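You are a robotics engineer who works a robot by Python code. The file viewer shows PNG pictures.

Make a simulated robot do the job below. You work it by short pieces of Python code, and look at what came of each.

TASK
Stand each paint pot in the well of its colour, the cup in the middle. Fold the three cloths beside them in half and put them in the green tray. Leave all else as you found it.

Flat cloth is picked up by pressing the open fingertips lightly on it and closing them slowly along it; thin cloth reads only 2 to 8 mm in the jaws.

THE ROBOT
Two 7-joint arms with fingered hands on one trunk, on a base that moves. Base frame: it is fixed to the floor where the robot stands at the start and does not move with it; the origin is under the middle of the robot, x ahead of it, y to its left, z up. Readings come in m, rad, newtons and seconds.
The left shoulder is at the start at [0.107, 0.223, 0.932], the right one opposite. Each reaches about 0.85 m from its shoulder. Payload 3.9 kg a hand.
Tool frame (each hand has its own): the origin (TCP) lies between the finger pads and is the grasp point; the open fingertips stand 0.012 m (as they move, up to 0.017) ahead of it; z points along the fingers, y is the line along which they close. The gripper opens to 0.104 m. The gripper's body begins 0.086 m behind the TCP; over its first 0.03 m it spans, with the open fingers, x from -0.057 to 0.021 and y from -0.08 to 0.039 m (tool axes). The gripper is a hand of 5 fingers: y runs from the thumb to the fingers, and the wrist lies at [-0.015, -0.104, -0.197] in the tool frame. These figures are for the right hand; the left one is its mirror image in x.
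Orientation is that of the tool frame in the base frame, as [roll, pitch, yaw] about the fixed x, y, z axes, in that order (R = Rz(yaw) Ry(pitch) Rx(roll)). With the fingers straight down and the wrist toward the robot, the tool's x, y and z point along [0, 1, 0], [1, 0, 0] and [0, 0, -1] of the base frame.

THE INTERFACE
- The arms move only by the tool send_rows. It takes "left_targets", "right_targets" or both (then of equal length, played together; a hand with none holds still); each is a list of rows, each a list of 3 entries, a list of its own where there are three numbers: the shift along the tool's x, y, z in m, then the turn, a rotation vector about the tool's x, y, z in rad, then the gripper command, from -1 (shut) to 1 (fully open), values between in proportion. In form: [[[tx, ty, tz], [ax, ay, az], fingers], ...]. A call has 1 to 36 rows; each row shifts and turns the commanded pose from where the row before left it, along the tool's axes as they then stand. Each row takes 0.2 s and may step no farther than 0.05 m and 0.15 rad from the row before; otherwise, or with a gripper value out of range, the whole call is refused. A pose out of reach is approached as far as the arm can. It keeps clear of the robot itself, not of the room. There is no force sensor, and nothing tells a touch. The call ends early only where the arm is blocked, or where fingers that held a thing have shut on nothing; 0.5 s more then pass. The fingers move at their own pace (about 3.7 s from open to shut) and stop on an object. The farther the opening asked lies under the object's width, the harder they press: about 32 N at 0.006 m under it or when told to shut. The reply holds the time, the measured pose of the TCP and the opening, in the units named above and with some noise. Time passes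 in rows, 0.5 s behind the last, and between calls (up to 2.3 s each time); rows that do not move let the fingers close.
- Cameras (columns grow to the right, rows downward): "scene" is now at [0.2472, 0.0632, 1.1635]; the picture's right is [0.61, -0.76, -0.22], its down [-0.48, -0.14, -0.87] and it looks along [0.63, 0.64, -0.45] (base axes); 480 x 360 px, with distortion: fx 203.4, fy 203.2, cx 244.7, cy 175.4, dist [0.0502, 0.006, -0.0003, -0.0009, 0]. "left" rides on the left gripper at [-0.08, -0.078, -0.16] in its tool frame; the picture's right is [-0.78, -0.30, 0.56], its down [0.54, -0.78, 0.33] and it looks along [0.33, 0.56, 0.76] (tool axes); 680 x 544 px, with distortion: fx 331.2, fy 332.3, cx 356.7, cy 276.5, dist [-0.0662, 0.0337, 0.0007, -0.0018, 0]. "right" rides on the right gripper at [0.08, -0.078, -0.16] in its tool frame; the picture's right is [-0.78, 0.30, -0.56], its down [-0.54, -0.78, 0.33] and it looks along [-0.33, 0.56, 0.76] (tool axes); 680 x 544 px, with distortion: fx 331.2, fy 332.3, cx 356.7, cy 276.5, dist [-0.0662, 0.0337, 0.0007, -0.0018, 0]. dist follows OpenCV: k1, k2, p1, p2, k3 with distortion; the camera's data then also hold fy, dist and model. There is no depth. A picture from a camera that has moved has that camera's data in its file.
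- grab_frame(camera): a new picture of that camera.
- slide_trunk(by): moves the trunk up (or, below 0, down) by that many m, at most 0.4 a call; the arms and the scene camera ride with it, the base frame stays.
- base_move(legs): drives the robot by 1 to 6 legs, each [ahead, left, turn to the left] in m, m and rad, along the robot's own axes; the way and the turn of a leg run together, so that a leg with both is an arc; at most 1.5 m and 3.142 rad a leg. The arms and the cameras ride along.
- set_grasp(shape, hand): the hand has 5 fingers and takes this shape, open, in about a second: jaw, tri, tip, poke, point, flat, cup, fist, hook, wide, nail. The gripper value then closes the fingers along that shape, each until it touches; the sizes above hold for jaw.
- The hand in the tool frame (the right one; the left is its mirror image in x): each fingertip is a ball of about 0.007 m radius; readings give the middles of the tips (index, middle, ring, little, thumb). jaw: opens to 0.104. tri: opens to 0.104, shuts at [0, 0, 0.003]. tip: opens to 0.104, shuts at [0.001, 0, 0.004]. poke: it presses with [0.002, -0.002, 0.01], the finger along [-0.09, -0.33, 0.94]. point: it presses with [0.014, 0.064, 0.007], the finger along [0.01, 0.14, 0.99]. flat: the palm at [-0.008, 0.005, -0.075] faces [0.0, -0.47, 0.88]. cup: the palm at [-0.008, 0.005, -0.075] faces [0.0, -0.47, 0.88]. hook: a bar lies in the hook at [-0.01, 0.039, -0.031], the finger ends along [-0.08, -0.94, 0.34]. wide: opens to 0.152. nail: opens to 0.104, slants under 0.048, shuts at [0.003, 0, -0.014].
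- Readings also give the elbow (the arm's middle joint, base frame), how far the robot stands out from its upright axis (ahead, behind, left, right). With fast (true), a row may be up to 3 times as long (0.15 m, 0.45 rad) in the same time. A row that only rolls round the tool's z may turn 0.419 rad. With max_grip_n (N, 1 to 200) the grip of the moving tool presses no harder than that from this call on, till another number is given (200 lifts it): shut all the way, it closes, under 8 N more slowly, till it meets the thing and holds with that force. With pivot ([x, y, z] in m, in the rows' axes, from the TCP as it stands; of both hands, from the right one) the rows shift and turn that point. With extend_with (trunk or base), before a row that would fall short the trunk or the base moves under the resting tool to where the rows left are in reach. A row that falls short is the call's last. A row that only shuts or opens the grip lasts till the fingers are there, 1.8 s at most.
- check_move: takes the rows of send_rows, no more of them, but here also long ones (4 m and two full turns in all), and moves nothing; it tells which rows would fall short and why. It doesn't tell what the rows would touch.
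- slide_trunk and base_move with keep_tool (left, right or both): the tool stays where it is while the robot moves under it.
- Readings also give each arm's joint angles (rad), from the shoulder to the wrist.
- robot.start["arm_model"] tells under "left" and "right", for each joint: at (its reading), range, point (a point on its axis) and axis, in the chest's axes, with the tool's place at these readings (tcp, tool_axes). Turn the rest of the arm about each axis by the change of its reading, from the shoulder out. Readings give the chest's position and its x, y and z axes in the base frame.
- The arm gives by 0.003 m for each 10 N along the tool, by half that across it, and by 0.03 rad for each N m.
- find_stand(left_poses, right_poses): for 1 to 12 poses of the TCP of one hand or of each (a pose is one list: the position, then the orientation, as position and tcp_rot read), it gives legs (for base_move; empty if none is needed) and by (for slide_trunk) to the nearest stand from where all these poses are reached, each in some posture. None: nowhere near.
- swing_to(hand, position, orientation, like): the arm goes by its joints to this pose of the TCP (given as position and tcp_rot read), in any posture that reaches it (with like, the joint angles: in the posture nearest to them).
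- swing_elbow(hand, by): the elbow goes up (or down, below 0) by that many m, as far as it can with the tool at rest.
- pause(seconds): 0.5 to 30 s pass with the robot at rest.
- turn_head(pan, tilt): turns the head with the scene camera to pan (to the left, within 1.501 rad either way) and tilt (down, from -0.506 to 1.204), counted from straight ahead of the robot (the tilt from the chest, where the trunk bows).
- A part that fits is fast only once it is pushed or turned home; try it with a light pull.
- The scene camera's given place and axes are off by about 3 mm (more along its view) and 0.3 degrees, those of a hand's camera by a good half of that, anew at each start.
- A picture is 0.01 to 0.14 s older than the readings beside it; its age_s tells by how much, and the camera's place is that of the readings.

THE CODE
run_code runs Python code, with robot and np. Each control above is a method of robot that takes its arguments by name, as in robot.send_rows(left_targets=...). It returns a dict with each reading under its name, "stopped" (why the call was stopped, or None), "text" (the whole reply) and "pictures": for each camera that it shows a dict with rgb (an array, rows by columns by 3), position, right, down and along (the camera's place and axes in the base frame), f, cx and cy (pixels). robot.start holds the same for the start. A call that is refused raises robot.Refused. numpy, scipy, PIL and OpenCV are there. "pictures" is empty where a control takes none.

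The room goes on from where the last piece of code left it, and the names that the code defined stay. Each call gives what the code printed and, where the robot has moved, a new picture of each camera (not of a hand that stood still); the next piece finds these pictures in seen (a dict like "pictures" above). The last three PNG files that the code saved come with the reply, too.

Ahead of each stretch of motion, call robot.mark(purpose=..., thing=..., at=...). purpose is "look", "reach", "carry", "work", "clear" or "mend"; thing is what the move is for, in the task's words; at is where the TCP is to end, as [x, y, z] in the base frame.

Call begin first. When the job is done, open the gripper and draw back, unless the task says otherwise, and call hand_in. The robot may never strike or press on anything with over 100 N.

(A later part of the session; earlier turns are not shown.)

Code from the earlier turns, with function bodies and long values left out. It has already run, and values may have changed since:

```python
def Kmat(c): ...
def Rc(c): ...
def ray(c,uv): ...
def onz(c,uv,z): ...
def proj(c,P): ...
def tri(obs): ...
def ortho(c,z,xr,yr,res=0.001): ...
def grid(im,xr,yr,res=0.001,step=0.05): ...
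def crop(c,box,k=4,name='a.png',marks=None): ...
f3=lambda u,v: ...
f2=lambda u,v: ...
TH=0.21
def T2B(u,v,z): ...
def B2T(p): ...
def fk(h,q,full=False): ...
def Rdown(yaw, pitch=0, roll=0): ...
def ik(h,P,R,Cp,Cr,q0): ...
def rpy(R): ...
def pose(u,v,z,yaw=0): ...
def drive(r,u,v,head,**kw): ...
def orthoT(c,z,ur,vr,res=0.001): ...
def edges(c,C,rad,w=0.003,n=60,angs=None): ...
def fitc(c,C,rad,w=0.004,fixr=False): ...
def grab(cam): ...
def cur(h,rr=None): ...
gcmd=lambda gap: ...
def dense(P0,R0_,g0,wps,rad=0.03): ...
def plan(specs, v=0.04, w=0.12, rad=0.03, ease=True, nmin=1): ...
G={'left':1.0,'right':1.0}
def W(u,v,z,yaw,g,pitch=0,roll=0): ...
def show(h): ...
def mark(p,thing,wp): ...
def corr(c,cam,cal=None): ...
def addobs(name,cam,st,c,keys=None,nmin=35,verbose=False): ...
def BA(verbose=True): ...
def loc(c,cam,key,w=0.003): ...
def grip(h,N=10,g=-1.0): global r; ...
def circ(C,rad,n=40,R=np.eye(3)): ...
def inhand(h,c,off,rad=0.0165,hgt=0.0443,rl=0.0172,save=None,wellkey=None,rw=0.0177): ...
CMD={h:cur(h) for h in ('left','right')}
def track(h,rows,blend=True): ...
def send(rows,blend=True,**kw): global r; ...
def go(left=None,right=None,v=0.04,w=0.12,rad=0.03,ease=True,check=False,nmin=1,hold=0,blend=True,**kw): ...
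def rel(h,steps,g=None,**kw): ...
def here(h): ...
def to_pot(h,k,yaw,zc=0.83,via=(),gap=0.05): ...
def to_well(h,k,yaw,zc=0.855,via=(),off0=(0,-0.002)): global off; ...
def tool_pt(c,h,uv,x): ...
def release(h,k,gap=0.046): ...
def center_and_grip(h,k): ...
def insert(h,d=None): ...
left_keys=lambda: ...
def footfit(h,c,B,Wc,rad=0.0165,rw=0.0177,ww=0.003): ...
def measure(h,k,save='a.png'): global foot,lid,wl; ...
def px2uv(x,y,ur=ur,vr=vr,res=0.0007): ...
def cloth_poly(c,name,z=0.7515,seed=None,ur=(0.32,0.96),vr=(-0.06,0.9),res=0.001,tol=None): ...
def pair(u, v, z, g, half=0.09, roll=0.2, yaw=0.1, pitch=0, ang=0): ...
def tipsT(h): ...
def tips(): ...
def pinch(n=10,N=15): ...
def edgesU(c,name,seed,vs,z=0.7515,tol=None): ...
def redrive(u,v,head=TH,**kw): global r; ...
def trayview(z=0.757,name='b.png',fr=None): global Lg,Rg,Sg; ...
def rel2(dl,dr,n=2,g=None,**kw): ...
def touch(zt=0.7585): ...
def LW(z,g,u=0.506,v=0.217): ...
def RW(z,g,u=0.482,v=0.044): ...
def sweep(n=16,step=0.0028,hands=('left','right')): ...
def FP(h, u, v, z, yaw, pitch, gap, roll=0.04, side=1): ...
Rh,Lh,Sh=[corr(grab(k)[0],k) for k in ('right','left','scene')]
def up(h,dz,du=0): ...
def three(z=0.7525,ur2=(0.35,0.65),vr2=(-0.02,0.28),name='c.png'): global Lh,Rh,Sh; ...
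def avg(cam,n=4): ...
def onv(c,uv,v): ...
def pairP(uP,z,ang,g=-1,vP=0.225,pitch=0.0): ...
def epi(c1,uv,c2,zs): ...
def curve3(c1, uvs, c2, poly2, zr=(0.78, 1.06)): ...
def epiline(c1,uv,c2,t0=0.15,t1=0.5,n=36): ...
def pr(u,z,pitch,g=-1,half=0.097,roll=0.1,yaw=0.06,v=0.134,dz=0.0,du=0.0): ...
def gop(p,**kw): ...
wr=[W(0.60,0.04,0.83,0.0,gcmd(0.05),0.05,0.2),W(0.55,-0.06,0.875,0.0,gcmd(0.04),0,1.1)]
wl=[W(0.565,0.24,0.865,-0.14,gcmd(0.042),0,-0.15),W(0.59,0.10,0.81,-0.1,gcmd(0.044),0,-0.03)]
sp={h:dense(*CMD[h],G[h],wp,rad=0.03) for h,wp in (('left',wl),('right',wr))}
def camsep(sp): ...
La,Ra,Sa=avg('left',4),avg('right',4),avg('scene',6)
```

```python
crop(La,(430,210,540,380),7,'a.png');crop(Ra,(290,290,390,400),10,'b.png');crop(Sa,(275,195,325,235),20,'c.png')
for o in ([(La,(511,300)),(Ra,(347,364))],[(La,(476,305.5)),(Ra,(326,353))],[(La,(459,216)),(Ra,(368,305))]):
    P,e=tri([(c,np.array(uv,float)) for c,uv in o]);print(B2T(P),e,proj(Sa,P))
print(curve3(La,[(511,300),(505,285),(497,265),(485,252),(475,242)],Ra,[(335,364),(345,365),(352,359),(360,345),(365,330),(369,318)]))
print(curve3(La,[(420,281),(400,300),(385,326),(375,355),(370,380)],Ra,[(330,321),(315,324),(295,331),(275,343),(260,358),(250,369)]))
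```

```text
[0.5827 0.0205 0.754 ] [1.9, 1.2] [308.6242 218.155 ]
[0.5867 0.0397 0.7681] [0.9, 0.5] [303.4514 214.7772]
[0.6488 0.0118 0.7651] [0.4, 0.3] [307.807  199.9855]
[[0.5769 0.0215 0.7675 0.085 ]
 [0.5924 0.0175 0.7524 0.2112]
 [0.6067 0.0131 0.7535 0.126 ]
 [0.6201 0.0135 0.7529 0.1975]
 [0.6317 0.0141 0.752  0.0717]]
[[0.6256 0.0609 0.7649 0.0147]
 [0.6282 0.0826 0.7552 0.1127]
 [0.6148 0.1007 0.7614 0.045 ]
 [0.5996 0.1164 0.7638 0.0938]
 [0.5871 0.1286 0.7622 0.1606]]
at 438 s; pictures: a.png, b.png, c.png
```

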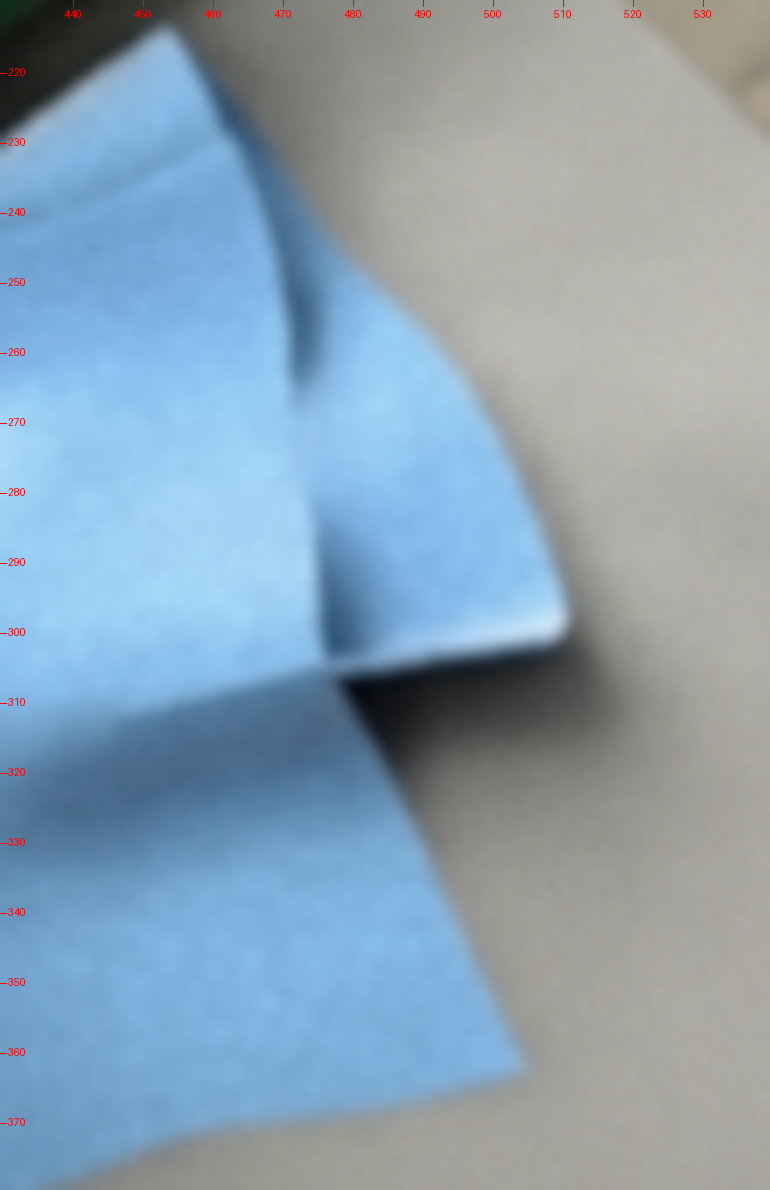

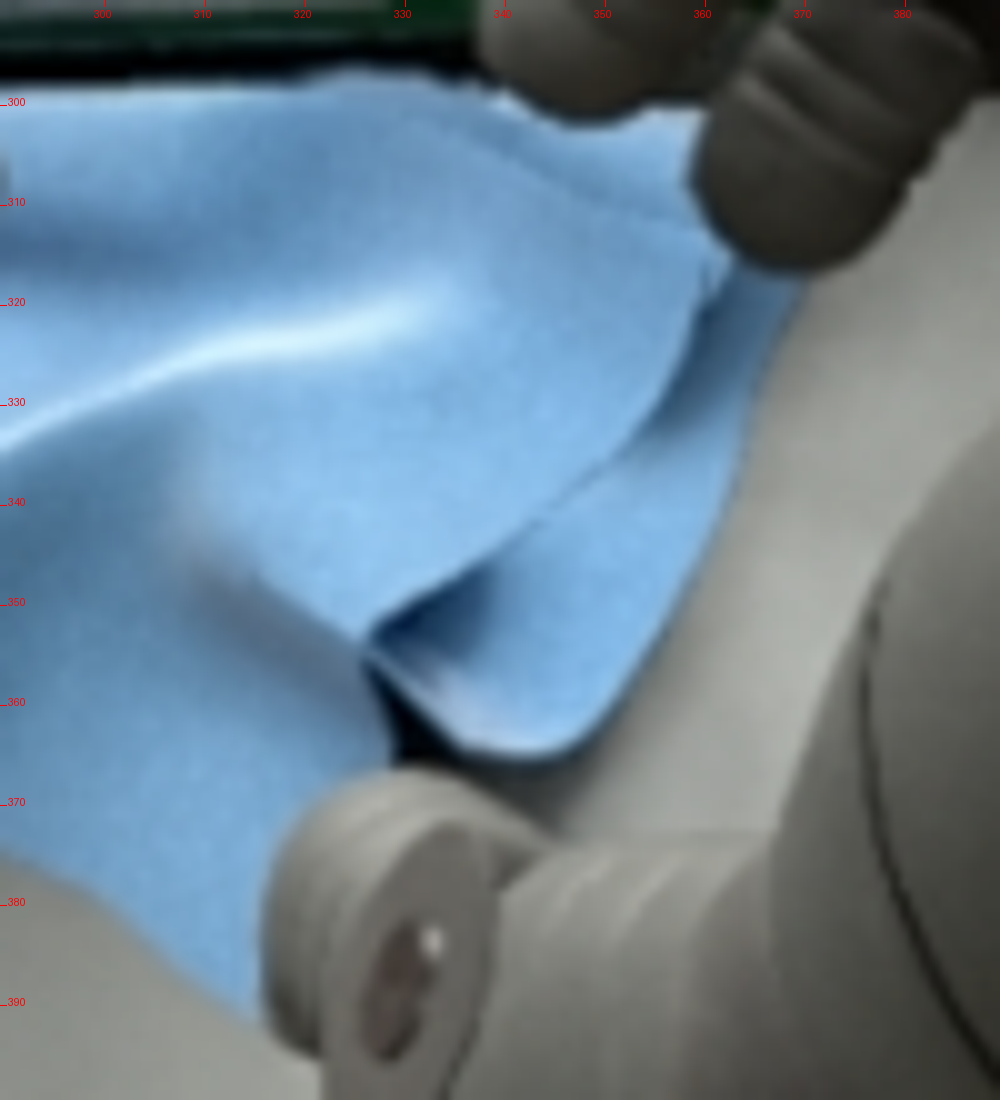

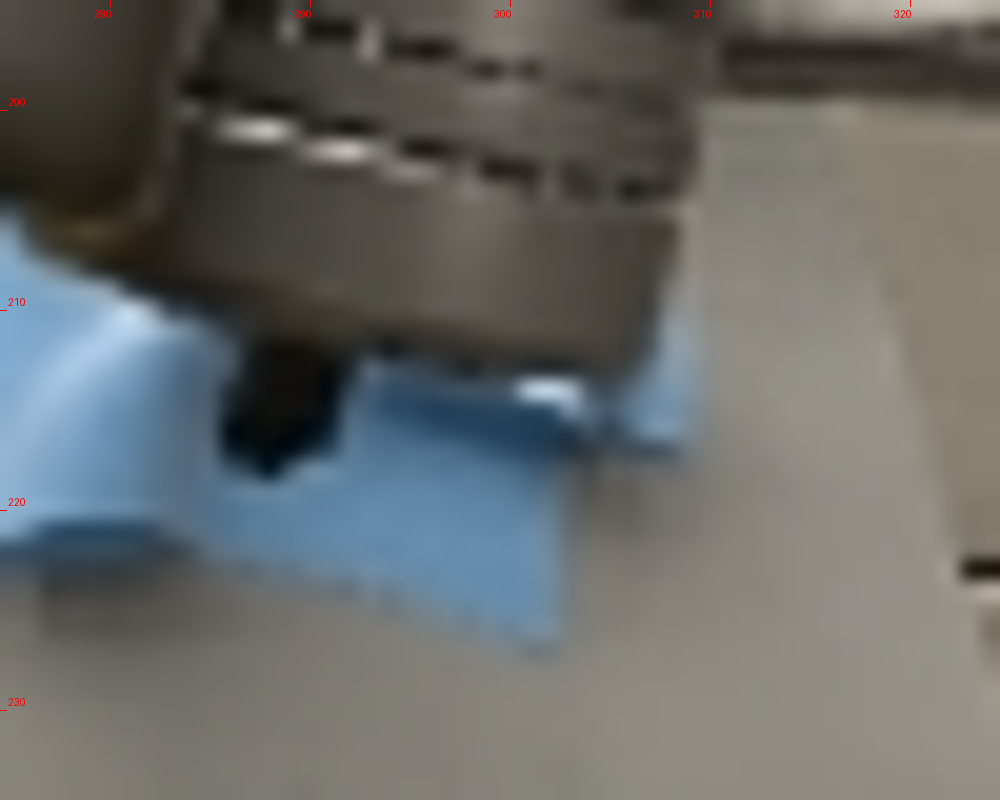

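```python
g=gcmd(0.038)
wl=[W(0.594,0.057,0.785,-0.3,g,0,-0.03),W(0.594,0.056,0.7628,-0.3,g,0,-0.03)]
mark('reach','blue cloth',wl[-1])
go(left=wl,v=0.016,rad=0.012);tips()
send({'left_targets':[[[0,0,0],[0,0,0],-1]]},False,max_grip_n=7.5);tips()
La,Ra=avg('left',1),avg('right',1)
crop(La,(300,230,520,450),4,'a.png');crop(Ra,(200,250,400,420),5,'b.png')
```

```text
left t 439.8 uvz [0.5944 0.0564 0.7635] rot [-0.025 -0.007 -0.301] gap 0.0393 q [ 1.27 -0.12 -1.7   1.28  0.6  -1.16  1.35] elb [0.45 0.4  1.02] stop None
left cmd [0.5941 0.0561 0.7629] tips [0.6165 0.0414 0.7593 0.6219 0.0559 0.7594 0.5684 0.0639 0.7603]
right cmd [ 0.5498 -0.06    0.8751] tips [ 0.5768 -0.0522  0.8824  0.5762 -0.0606  0.8656  0.5205 -0.058   0.8741]
left t 442.7 uvz [0.5942 0.0564 0.7644] rot [-0.027 -0.007 -0.299] gap 0.0 q [ 1.27 -0.12 -1.7   1.28  0.61 -1.16  1.35] elb [0.45 0.4  1.02] stop None
left cmd [0.5941 0.0561 0.7629] tips [0.5933 0.0453 0.7615 0.5986 0.0639 0.761  0.5841 0.0597 0.7608]
right cmd [ 0.5498 -0.06    0.8751] tips [ 0.5768 -0.0522  0.8823  0.5762 -0.0606  0.8655  0.5205 -0.058   0.874 ]
at 443 s; pictures: scene, left, a.png, b.png
```

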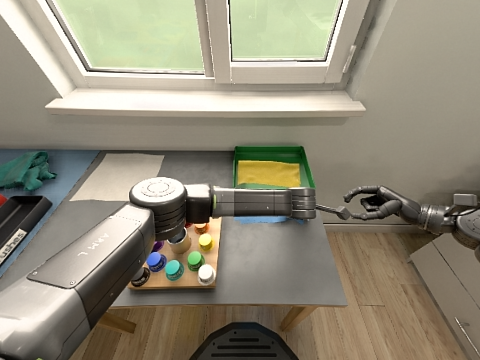

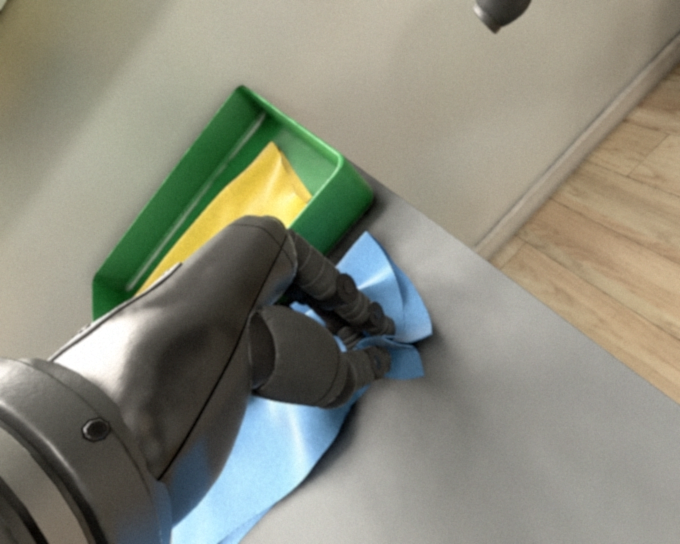

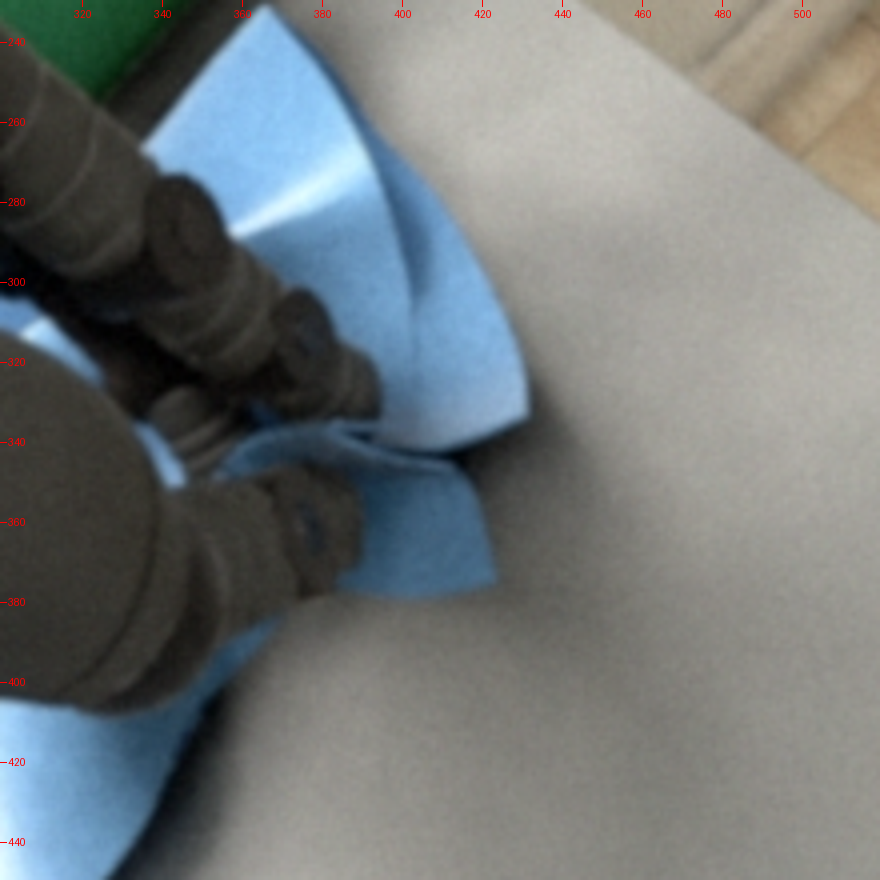

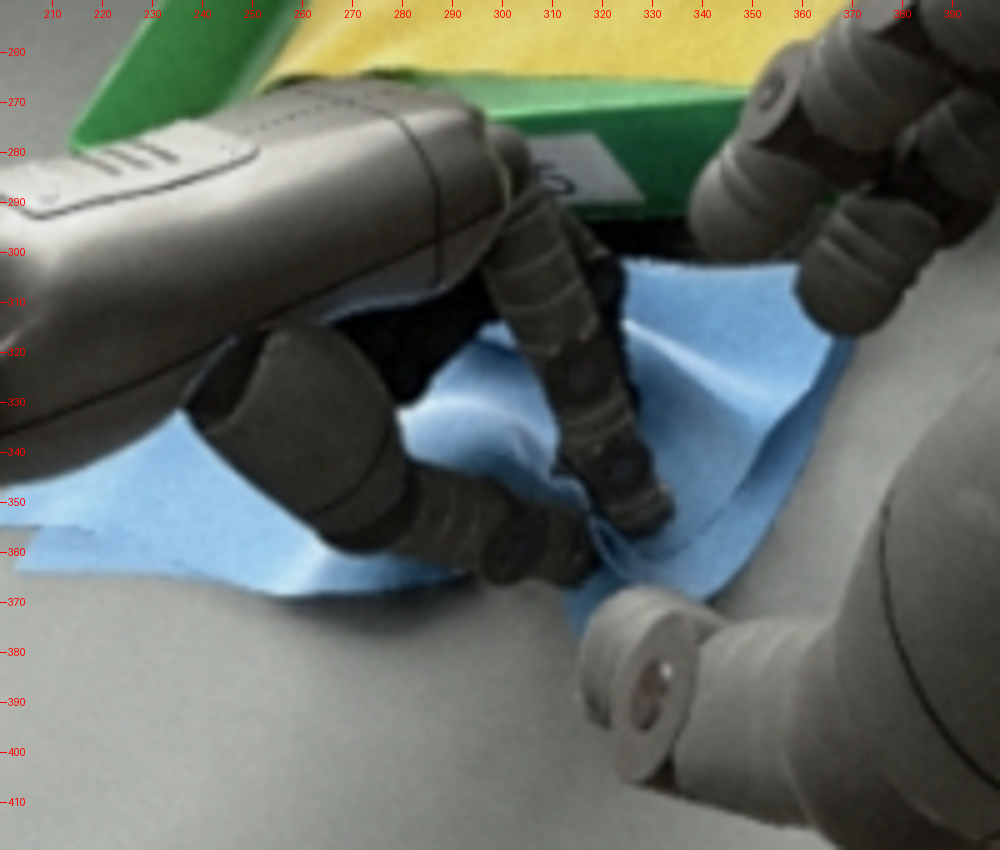

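```python
wl=[W(0.585,0.075,0.83,-0.3,-1,0,-0.05),W(0.55,0.19,1.08,0.1,-1,0,-0.3)]
wr=[W(0.52,-0.05,0.88,-0.05,gcmd(0.04),0,1.2),W(0.49,0.03,0.89,-0.15,gcmd(0.04),0,1.4)]
mark('carry','blue cloth',wl[-1])
go(left=wl,right=wr,v=0.02,w=0.1,rad=0.03,max_grip_n=20,hold=3)
La,Ra,Sa=avg('left',2),avg('right',2),avg('scene',4)
crop(La,(300,300,500,500),5,'a.png');crop(Ra,(40,150,420,430),3,'b.png');crop(Sa,(220,140,310,240),10,'c.png')
```

```text
left t 447.9 uvz [0.5495 0.1898 1.08  ] rot [-0.293 -0.063  0.11 ] gap 0.0 q [ 1.69  0.29 -1.2   1.98  1.07 -1.75  1.74] elb [0.46 0.54 1.16] stop None
right t 447.9 uvz [0.4889 0.03   0.8905] rot [1.398 0.21  0.029] gap 0.0408 q [-0.37  0.68  0.18  2.1  -1.24  0.61 -2.9 ] elb [ 0.06 -0.2   0.9 ] stop None
at 450 s; pictures: scene, right, left, a.png, b.png, c.png
```

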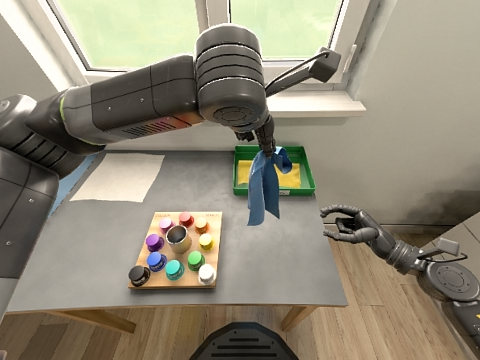

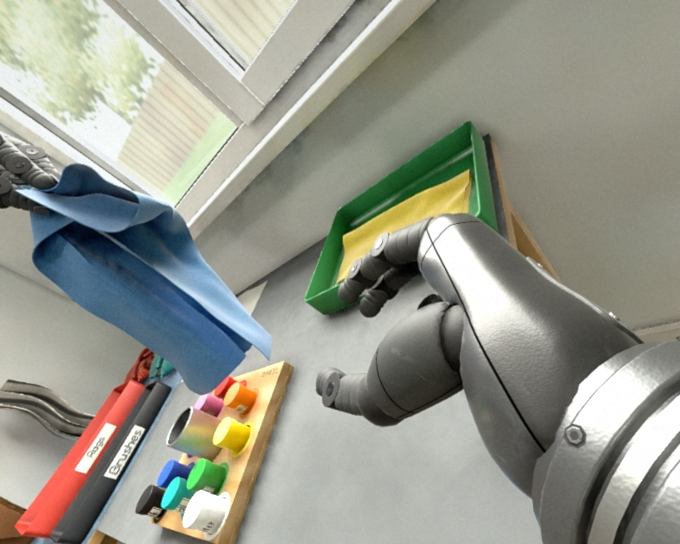

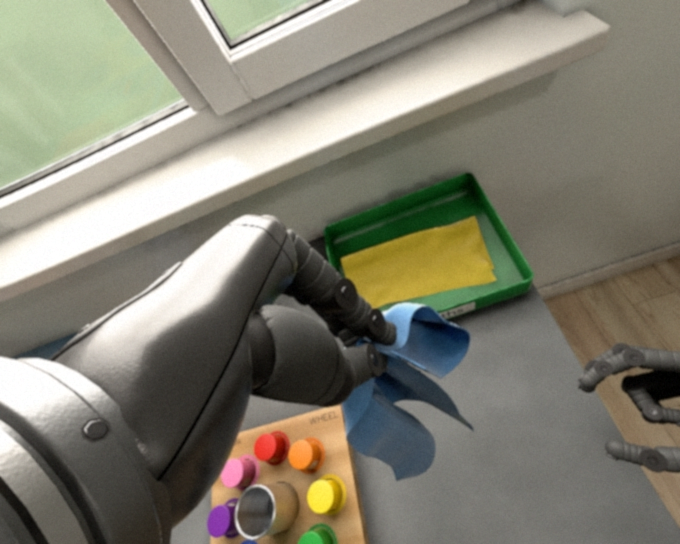

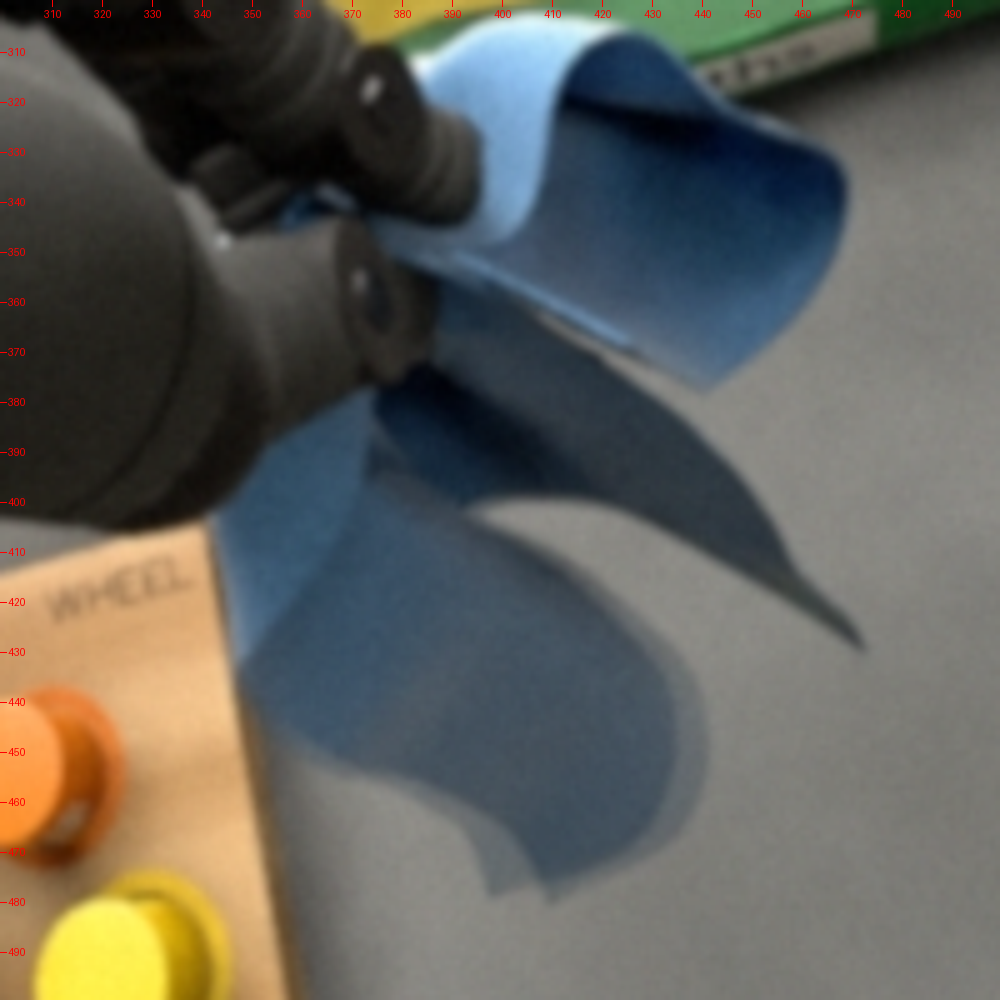

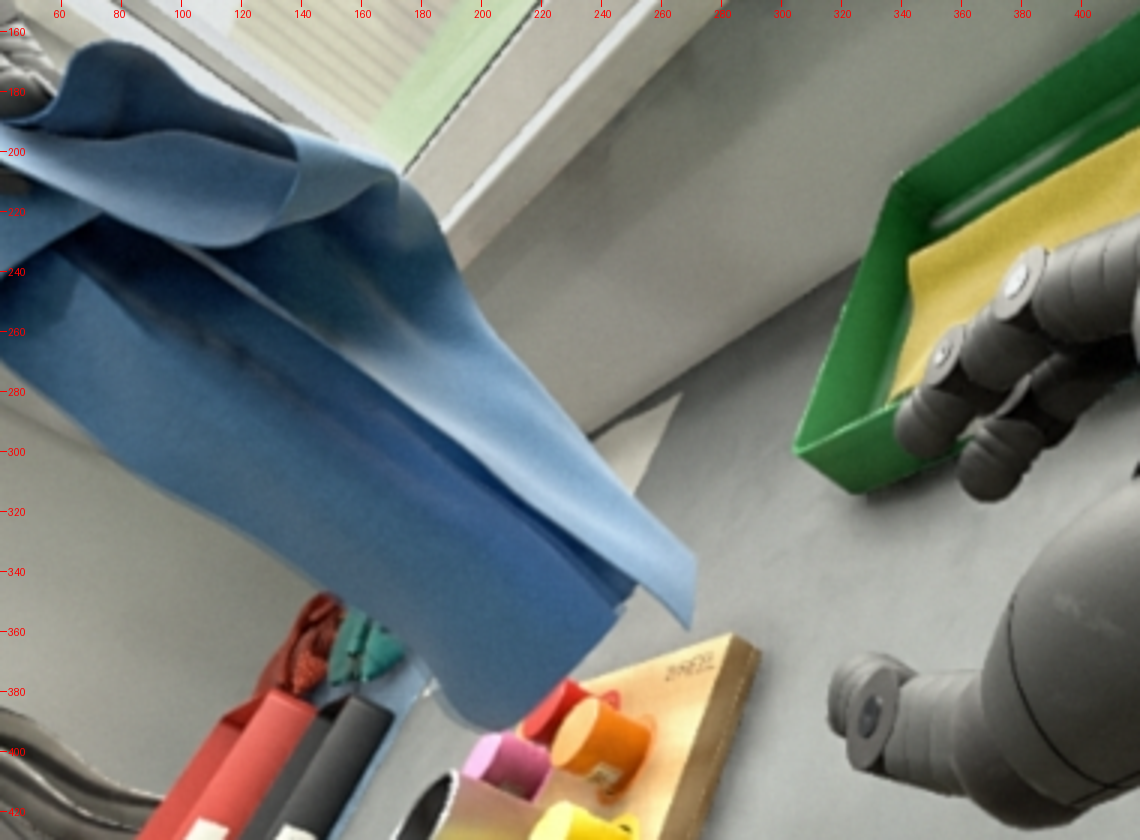

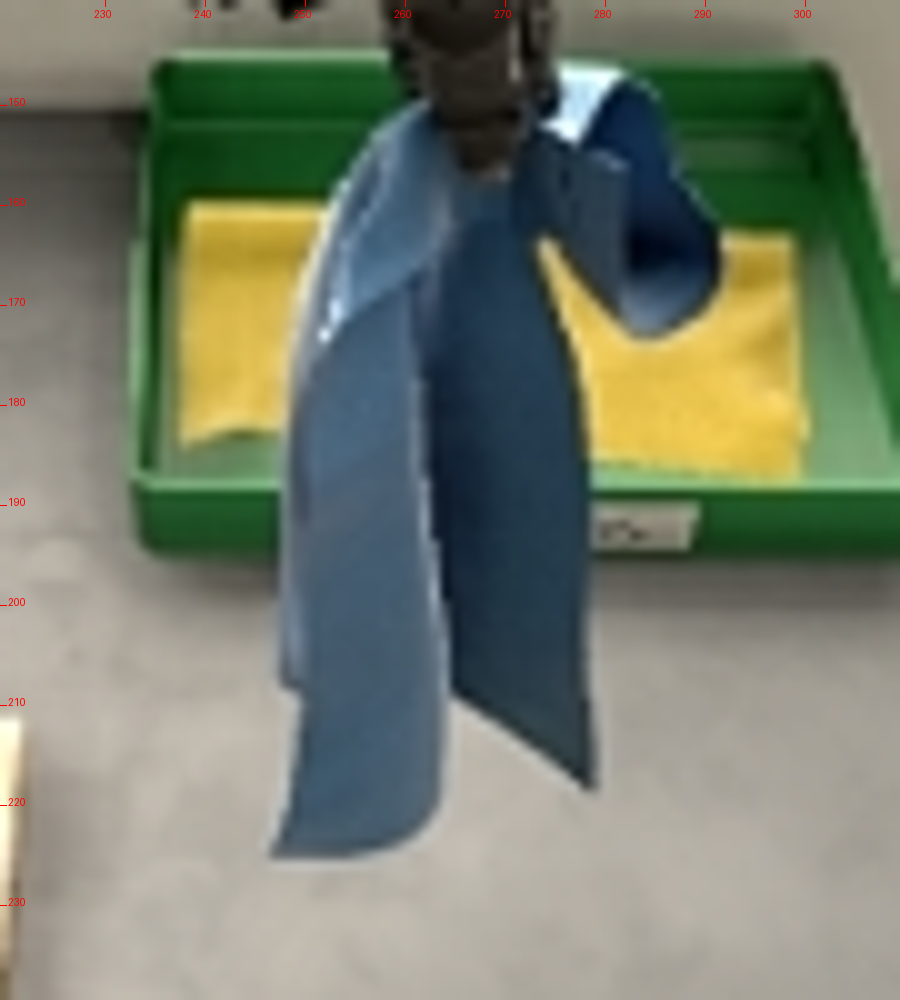

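```python
La,Ra,Sa=avg('left',1),avg('right',1),avg('scene',2)
crop(La,(370,330,500,460),7,'a.png');crop(Ra,(170,250,300,390),7,'b.png')
P,e=tri([(La,np.array([473,430.])),(Ra,np.array([270,360.])),(Sa,np.array([279,219.]))]);print(B2T(P),e)
print('hem');print(curve3(Ra,[(255,347),(240,337),(220,321),(190,297),(150,264)],Sa,[(279,219),(278,205),(278.5,190),(277.5,177),(273,163)]))
print('lower');print(curve3(Ra,[(271,352),(272,344),(272,336)],Sa,[(279,219),(272,214),(265,209)]))
print(curve3(La,[(460,421),(445,412),(425,401)],Sa,[(279,219),(272,214),(265,209)]))
```

```text
[0.5056 0.1436 0.8762] [0.8, 0.6, 0.2]
hem
[[0.5094 0.1461 0.8925 0.0904]
 [0.5111 0.1482 0.9073 0.1494]
 [0.5154 0.1513 0.9273 0.1121]
 [0.5204 0.1535 0.9565 0.1411]
 [0.5279 0.1576 0.9935 0.0916]]
lower
[[0.5171 0.1544 0.8731 0.0191]
 [0.5302 0.1659 0.8697 0.0497]
 [0.5433 0.1769 0.8678 0.5023]]
[[0.5182 0.1528 0.8702 0.049 ]
 [0.531  0.1648 0.8671 0.0486]
 [0.5487 0.1824 0.8611 2.1996]]
at 450 s; pictures: a.png, b.png
```

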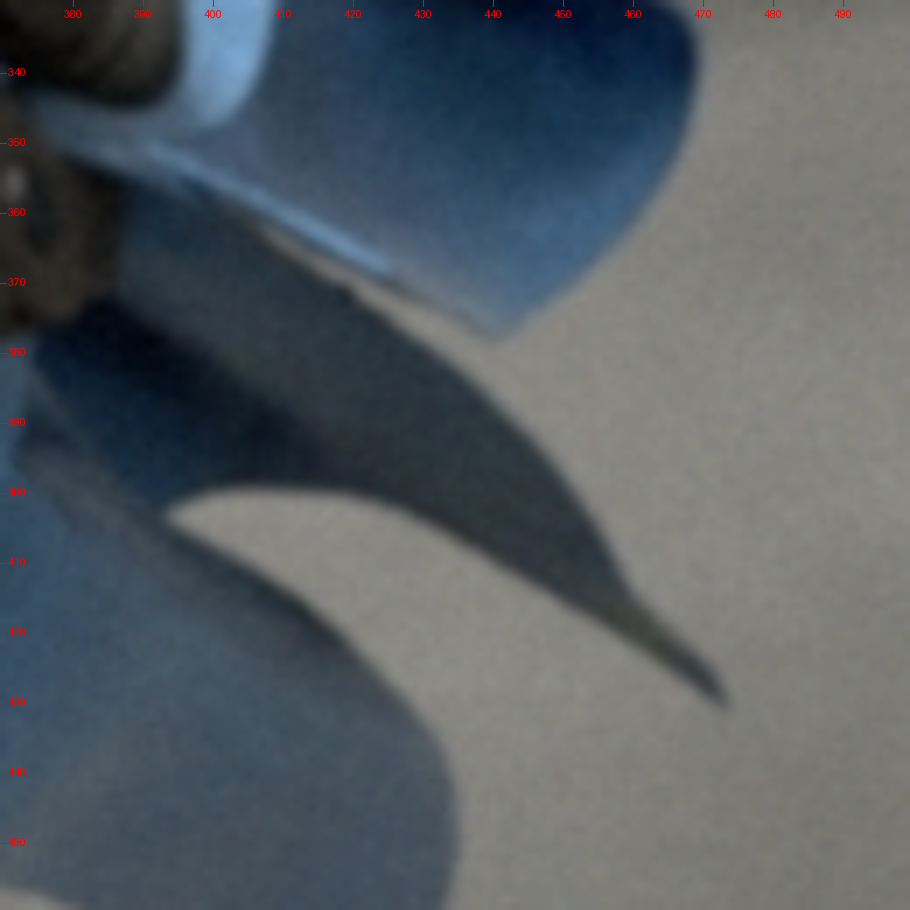

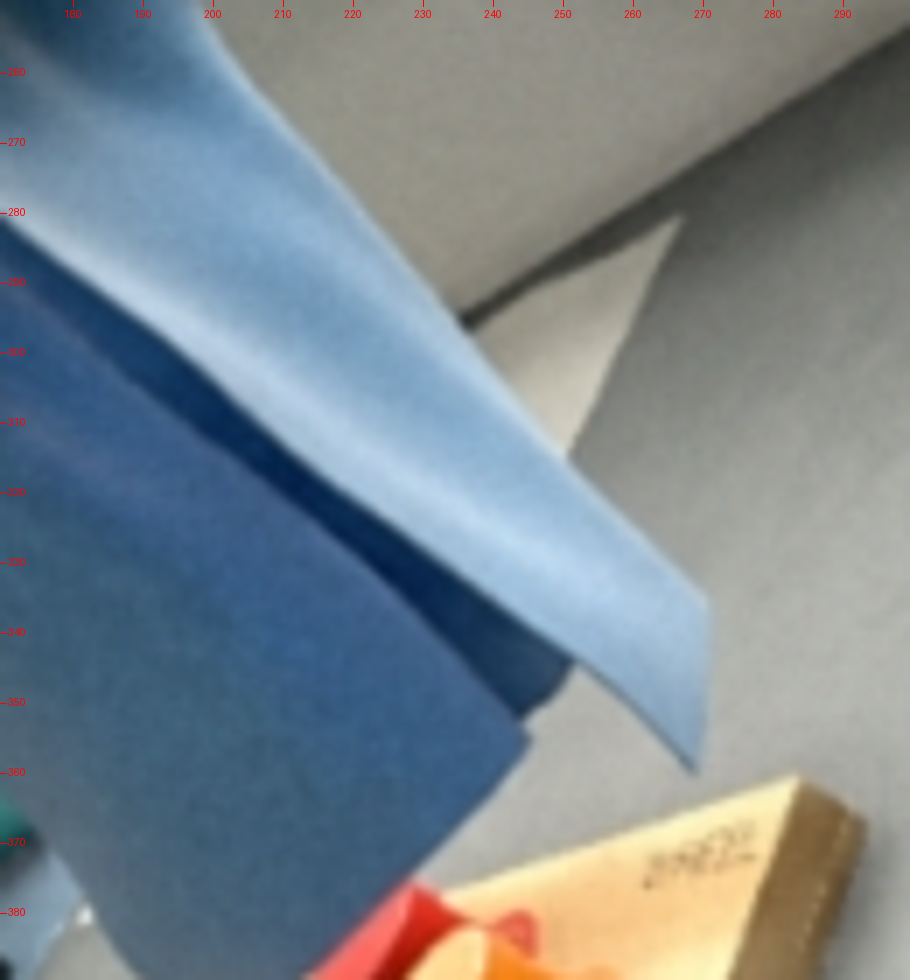

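```python
print(curve3(La,[(435,445),(420,417)],Sa,[(264,190),(264.5,210),(263,221)]))
Q=np.array([0.5205,0.1555,0.894]);yaw=-0.6
R_=Rdown(TH+yaw,0,1.35);zt=B2T(R_[:,2])
wr=[W(*(Q-0.05*zt+[-0.004,0.003,0]),yaw,gcmd(0.036),0,1.35),W(*Q,yaw,gcmd(0.032),0,1.35)]
mark('reach','blue cloth',wr[-1])
go(right=wr,v=0.018,w=0.08,rad=0.02)
La,Ra=avg('left',1),avg('right',1)
crop(La,(350,300,570,520),4,'a.png');crop(Ra,(200,230,420,450),4,'b.png')
```

```text
[[0.5028 0.185  0.8693 0.1677]
 [0.5235 0.1854 0.9344 0.0276]]
right t 453.7 uvz [0.5199 0.1547 0.8947] rot [ 1.348  0.205 -0.43 ] gap 0.0325 q [-0.33 -0.02 -0.14  2.35 -2.82  0.6  -2.08] elb [0.04 0.02 0.83] stop None
at 454 s; pictures: scene, right, a.png, b.png
```

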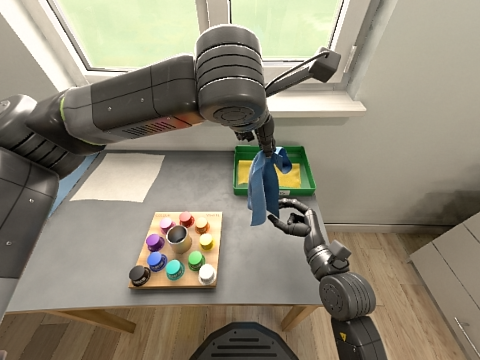

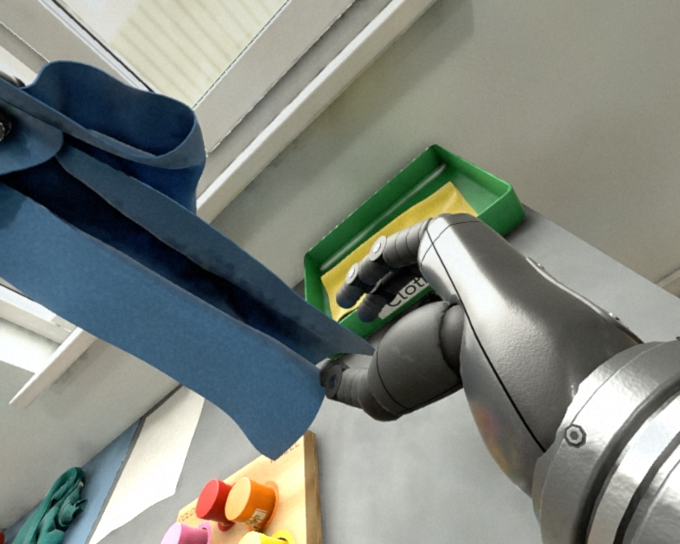

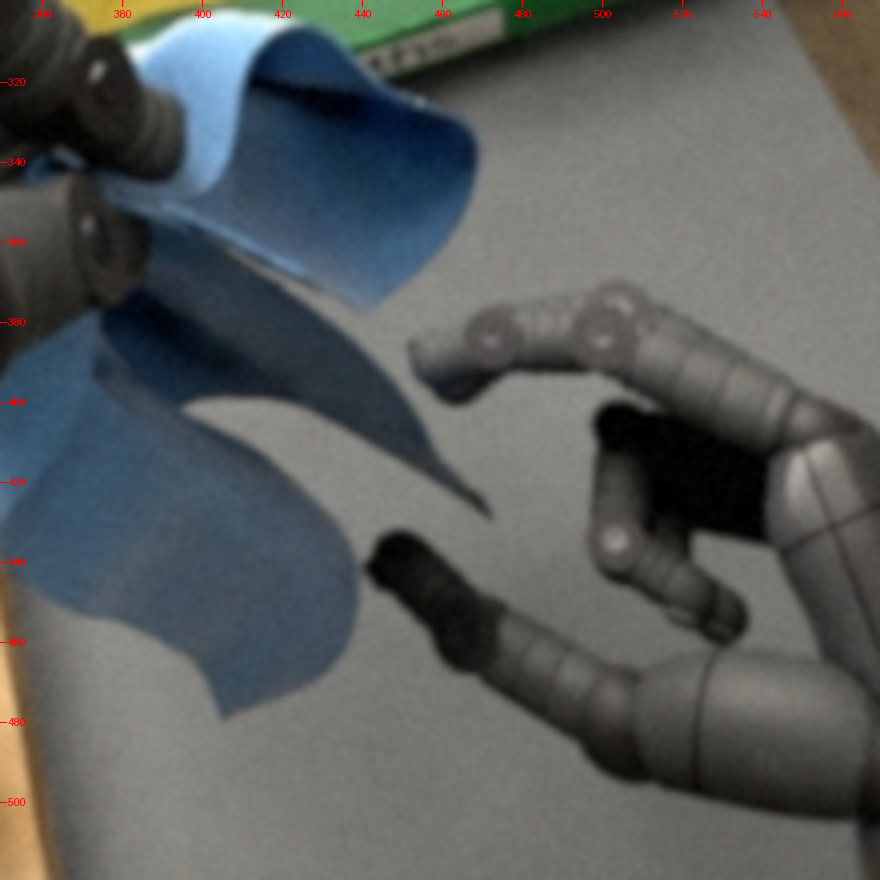

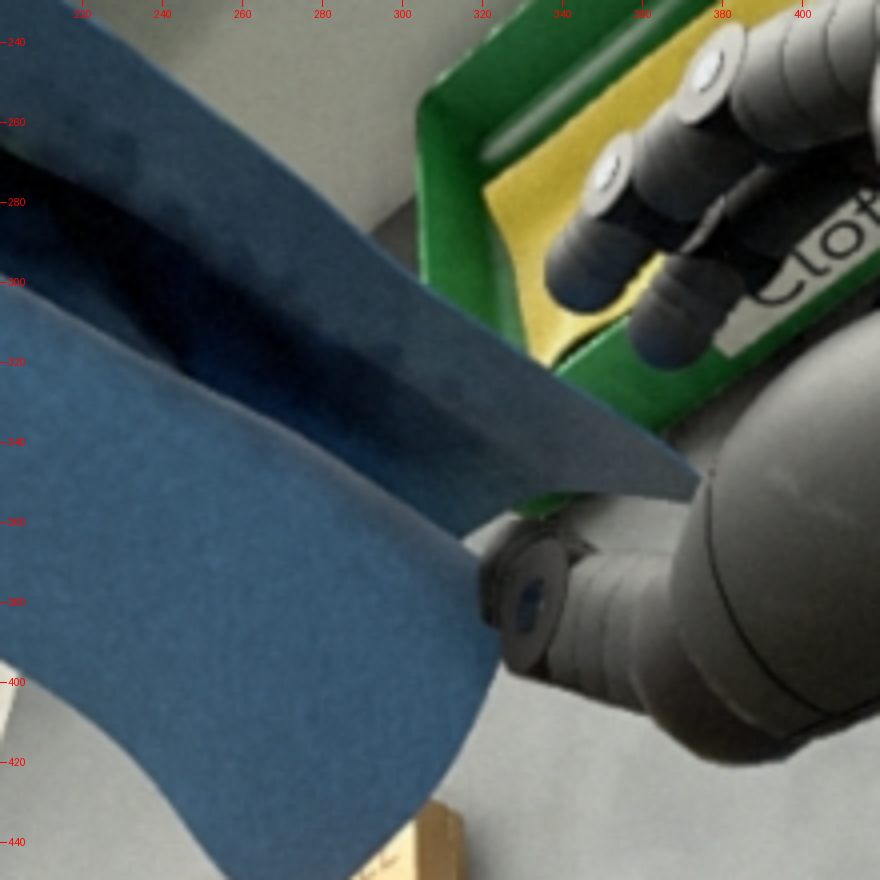

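```python
send({'right_targets':[[[0,0,0],[0,0,0],-1]]},False,max_grip_n=20)
wr=[W(0.53,0.105,0.99,0.0,-1,0,0.85),W(0.55,0.11,1.08,0.4,-1,0.05,0.15),W(0.575,0.125,1.11,1.22,-1,0.2,-0.72)]
wl=[W(0.555,0.225,1.075,0.0,-1,0,-0.6),W(0.56,0.235,1.05,-0.1,-1,0,-0.9),W(0.565,0.23,1.025,-0.25,-1,0,-1.15)]
sp={h:dense(*CMD[h],G[h],wp,rad=0.03) for h,wp in (('left',wl),('right',wr))};print(camsep(sp))
ok=go(left=wl,right=wr,v=0.02,w=0.1,rad=0.03,check=True)
La,Ra=avg('left',1),avg('right',1)
crop(Ra,(200,230,420,450),4,'b.png')
```

```text
right t 455.4 uvz [0.5199 0.1547 0.8945] rot [ 1.348  0.205 -0.43 ] gap 0.0 q [-0.33 -0.02 -0.14  2.35 -2.82  0.6  -2.08] elb [0.04 0.02 0.83] stop None
[[0.191 0.169 0.154 0.146 0.136 0.127 0.124 0.126 0.128 0.13  0.135]
 [0.276 0.248 0.233 0.228 0.218 0.205 0.197 0.201 0.226 0.257 0.292]]
29 every row is in reach
left
at 456 s; pictures: scene, right, b.png
```

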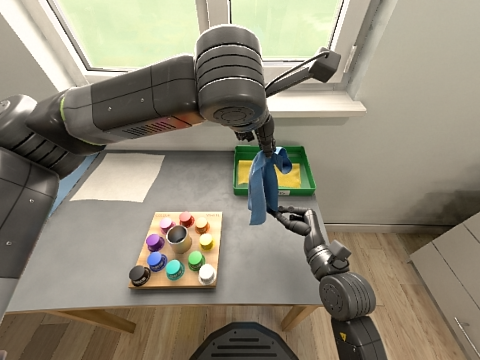

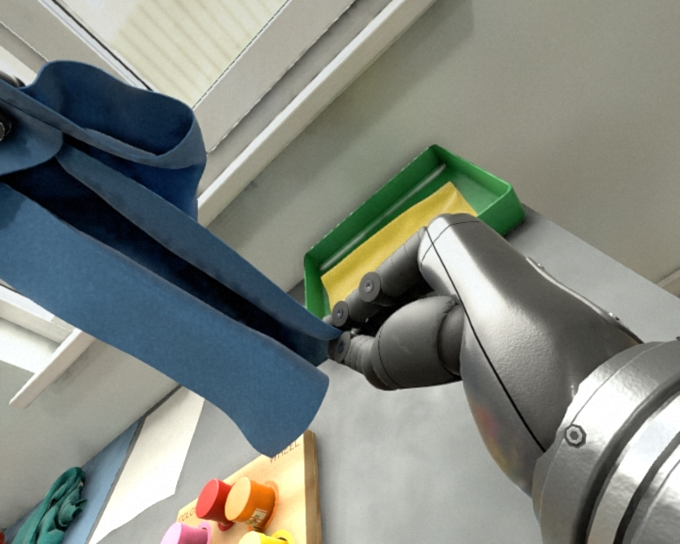

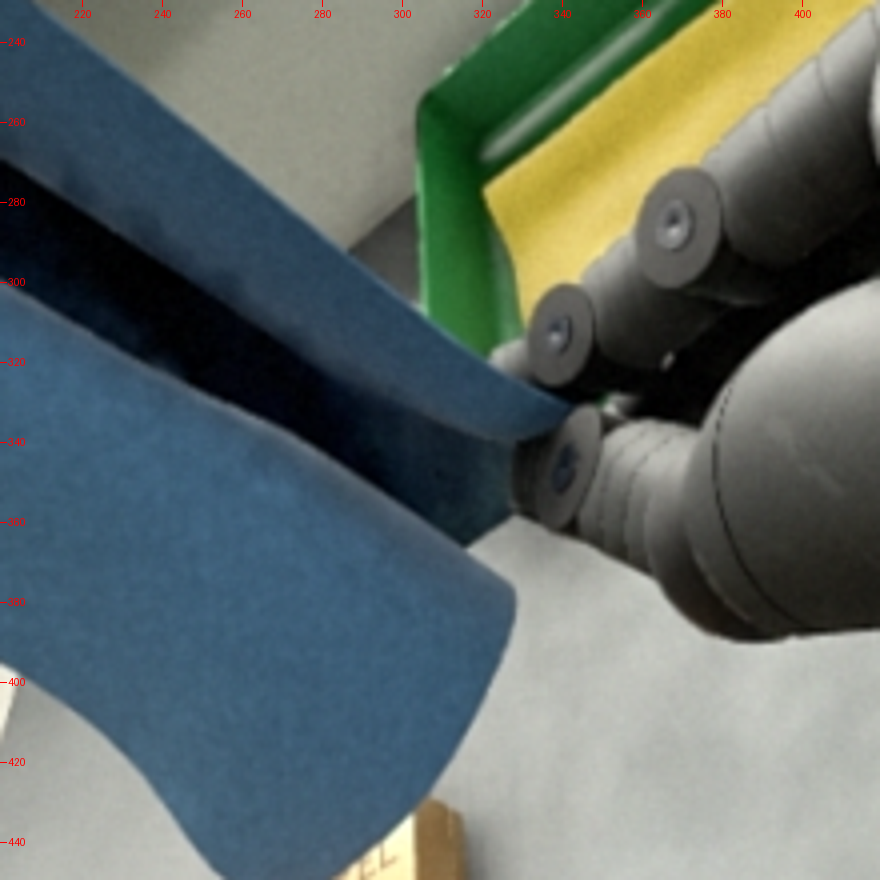

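```python
mark('carry','blue cloth',wr[-1])
go(left=wl,right=wr,v=0.02,w=0.1,rad=0.03)
send({'left_targets':[[[0,0,0],[0,0,0],gcmd(0.044)]]},False)
wl=[W(0.575,0.275,1.015,-0.3,gcmd(0.044),0,-1.25),W(0.58,0.28,0.935,-0.5,gcmd(0.042),0,-1.45)]
mark('reach','blue cloth',wl[-1])
go(left=wl,v=0.02,w=0.1,rad=0.03,hold=3)
La,Ra,Sa=avg('left',1),avg('right',1),avg('scene',2)
crop(La,(340,130,680,480),3,'a.png');crop(Sa,(225,115,325,260),7,'c.png')
```

```text
left t 463.5 uvz [0.5649 0.2305 1.0252] rot [-1.146 -0.188 -0.123] gap 0.0 q [ 1.02  0.78 -0.95  2.03  1.35 -0.65  1.2 ] elb [0.35 0.68 1.01] stop None
right t 463.5 uvz [0.5753 0.125  1.1104] rot [-0.671 -0.335  1.264] gap 0.0 q [ 1.81  0.98 -1.33  2.31 -2.06  1.04 -3.01] elb [ 0.34 -0.25  1.18] stop None
left t 464.6 uvz [0.5649 0.2303 1.0251] rot [-1.146 -0.188 -0.123] gap 0.0432 q [ 1.02  0.78 -0.95  2.03  1.35 -0.65  1.2 ] elb [0.35 0.68 1.01] stop None
left t 468.2 uvz [0.5795 0.2799 0.9351] rot [-1.449 -0.21  -0.315] gap 0.043 q [ 0.68  0.63 -0.7   1.55  2.21 -0.91  0.14] elb [0.31 0.64 0.92] stop None
at 471 s; pictures: scene, right, left, a.png, c.png
```

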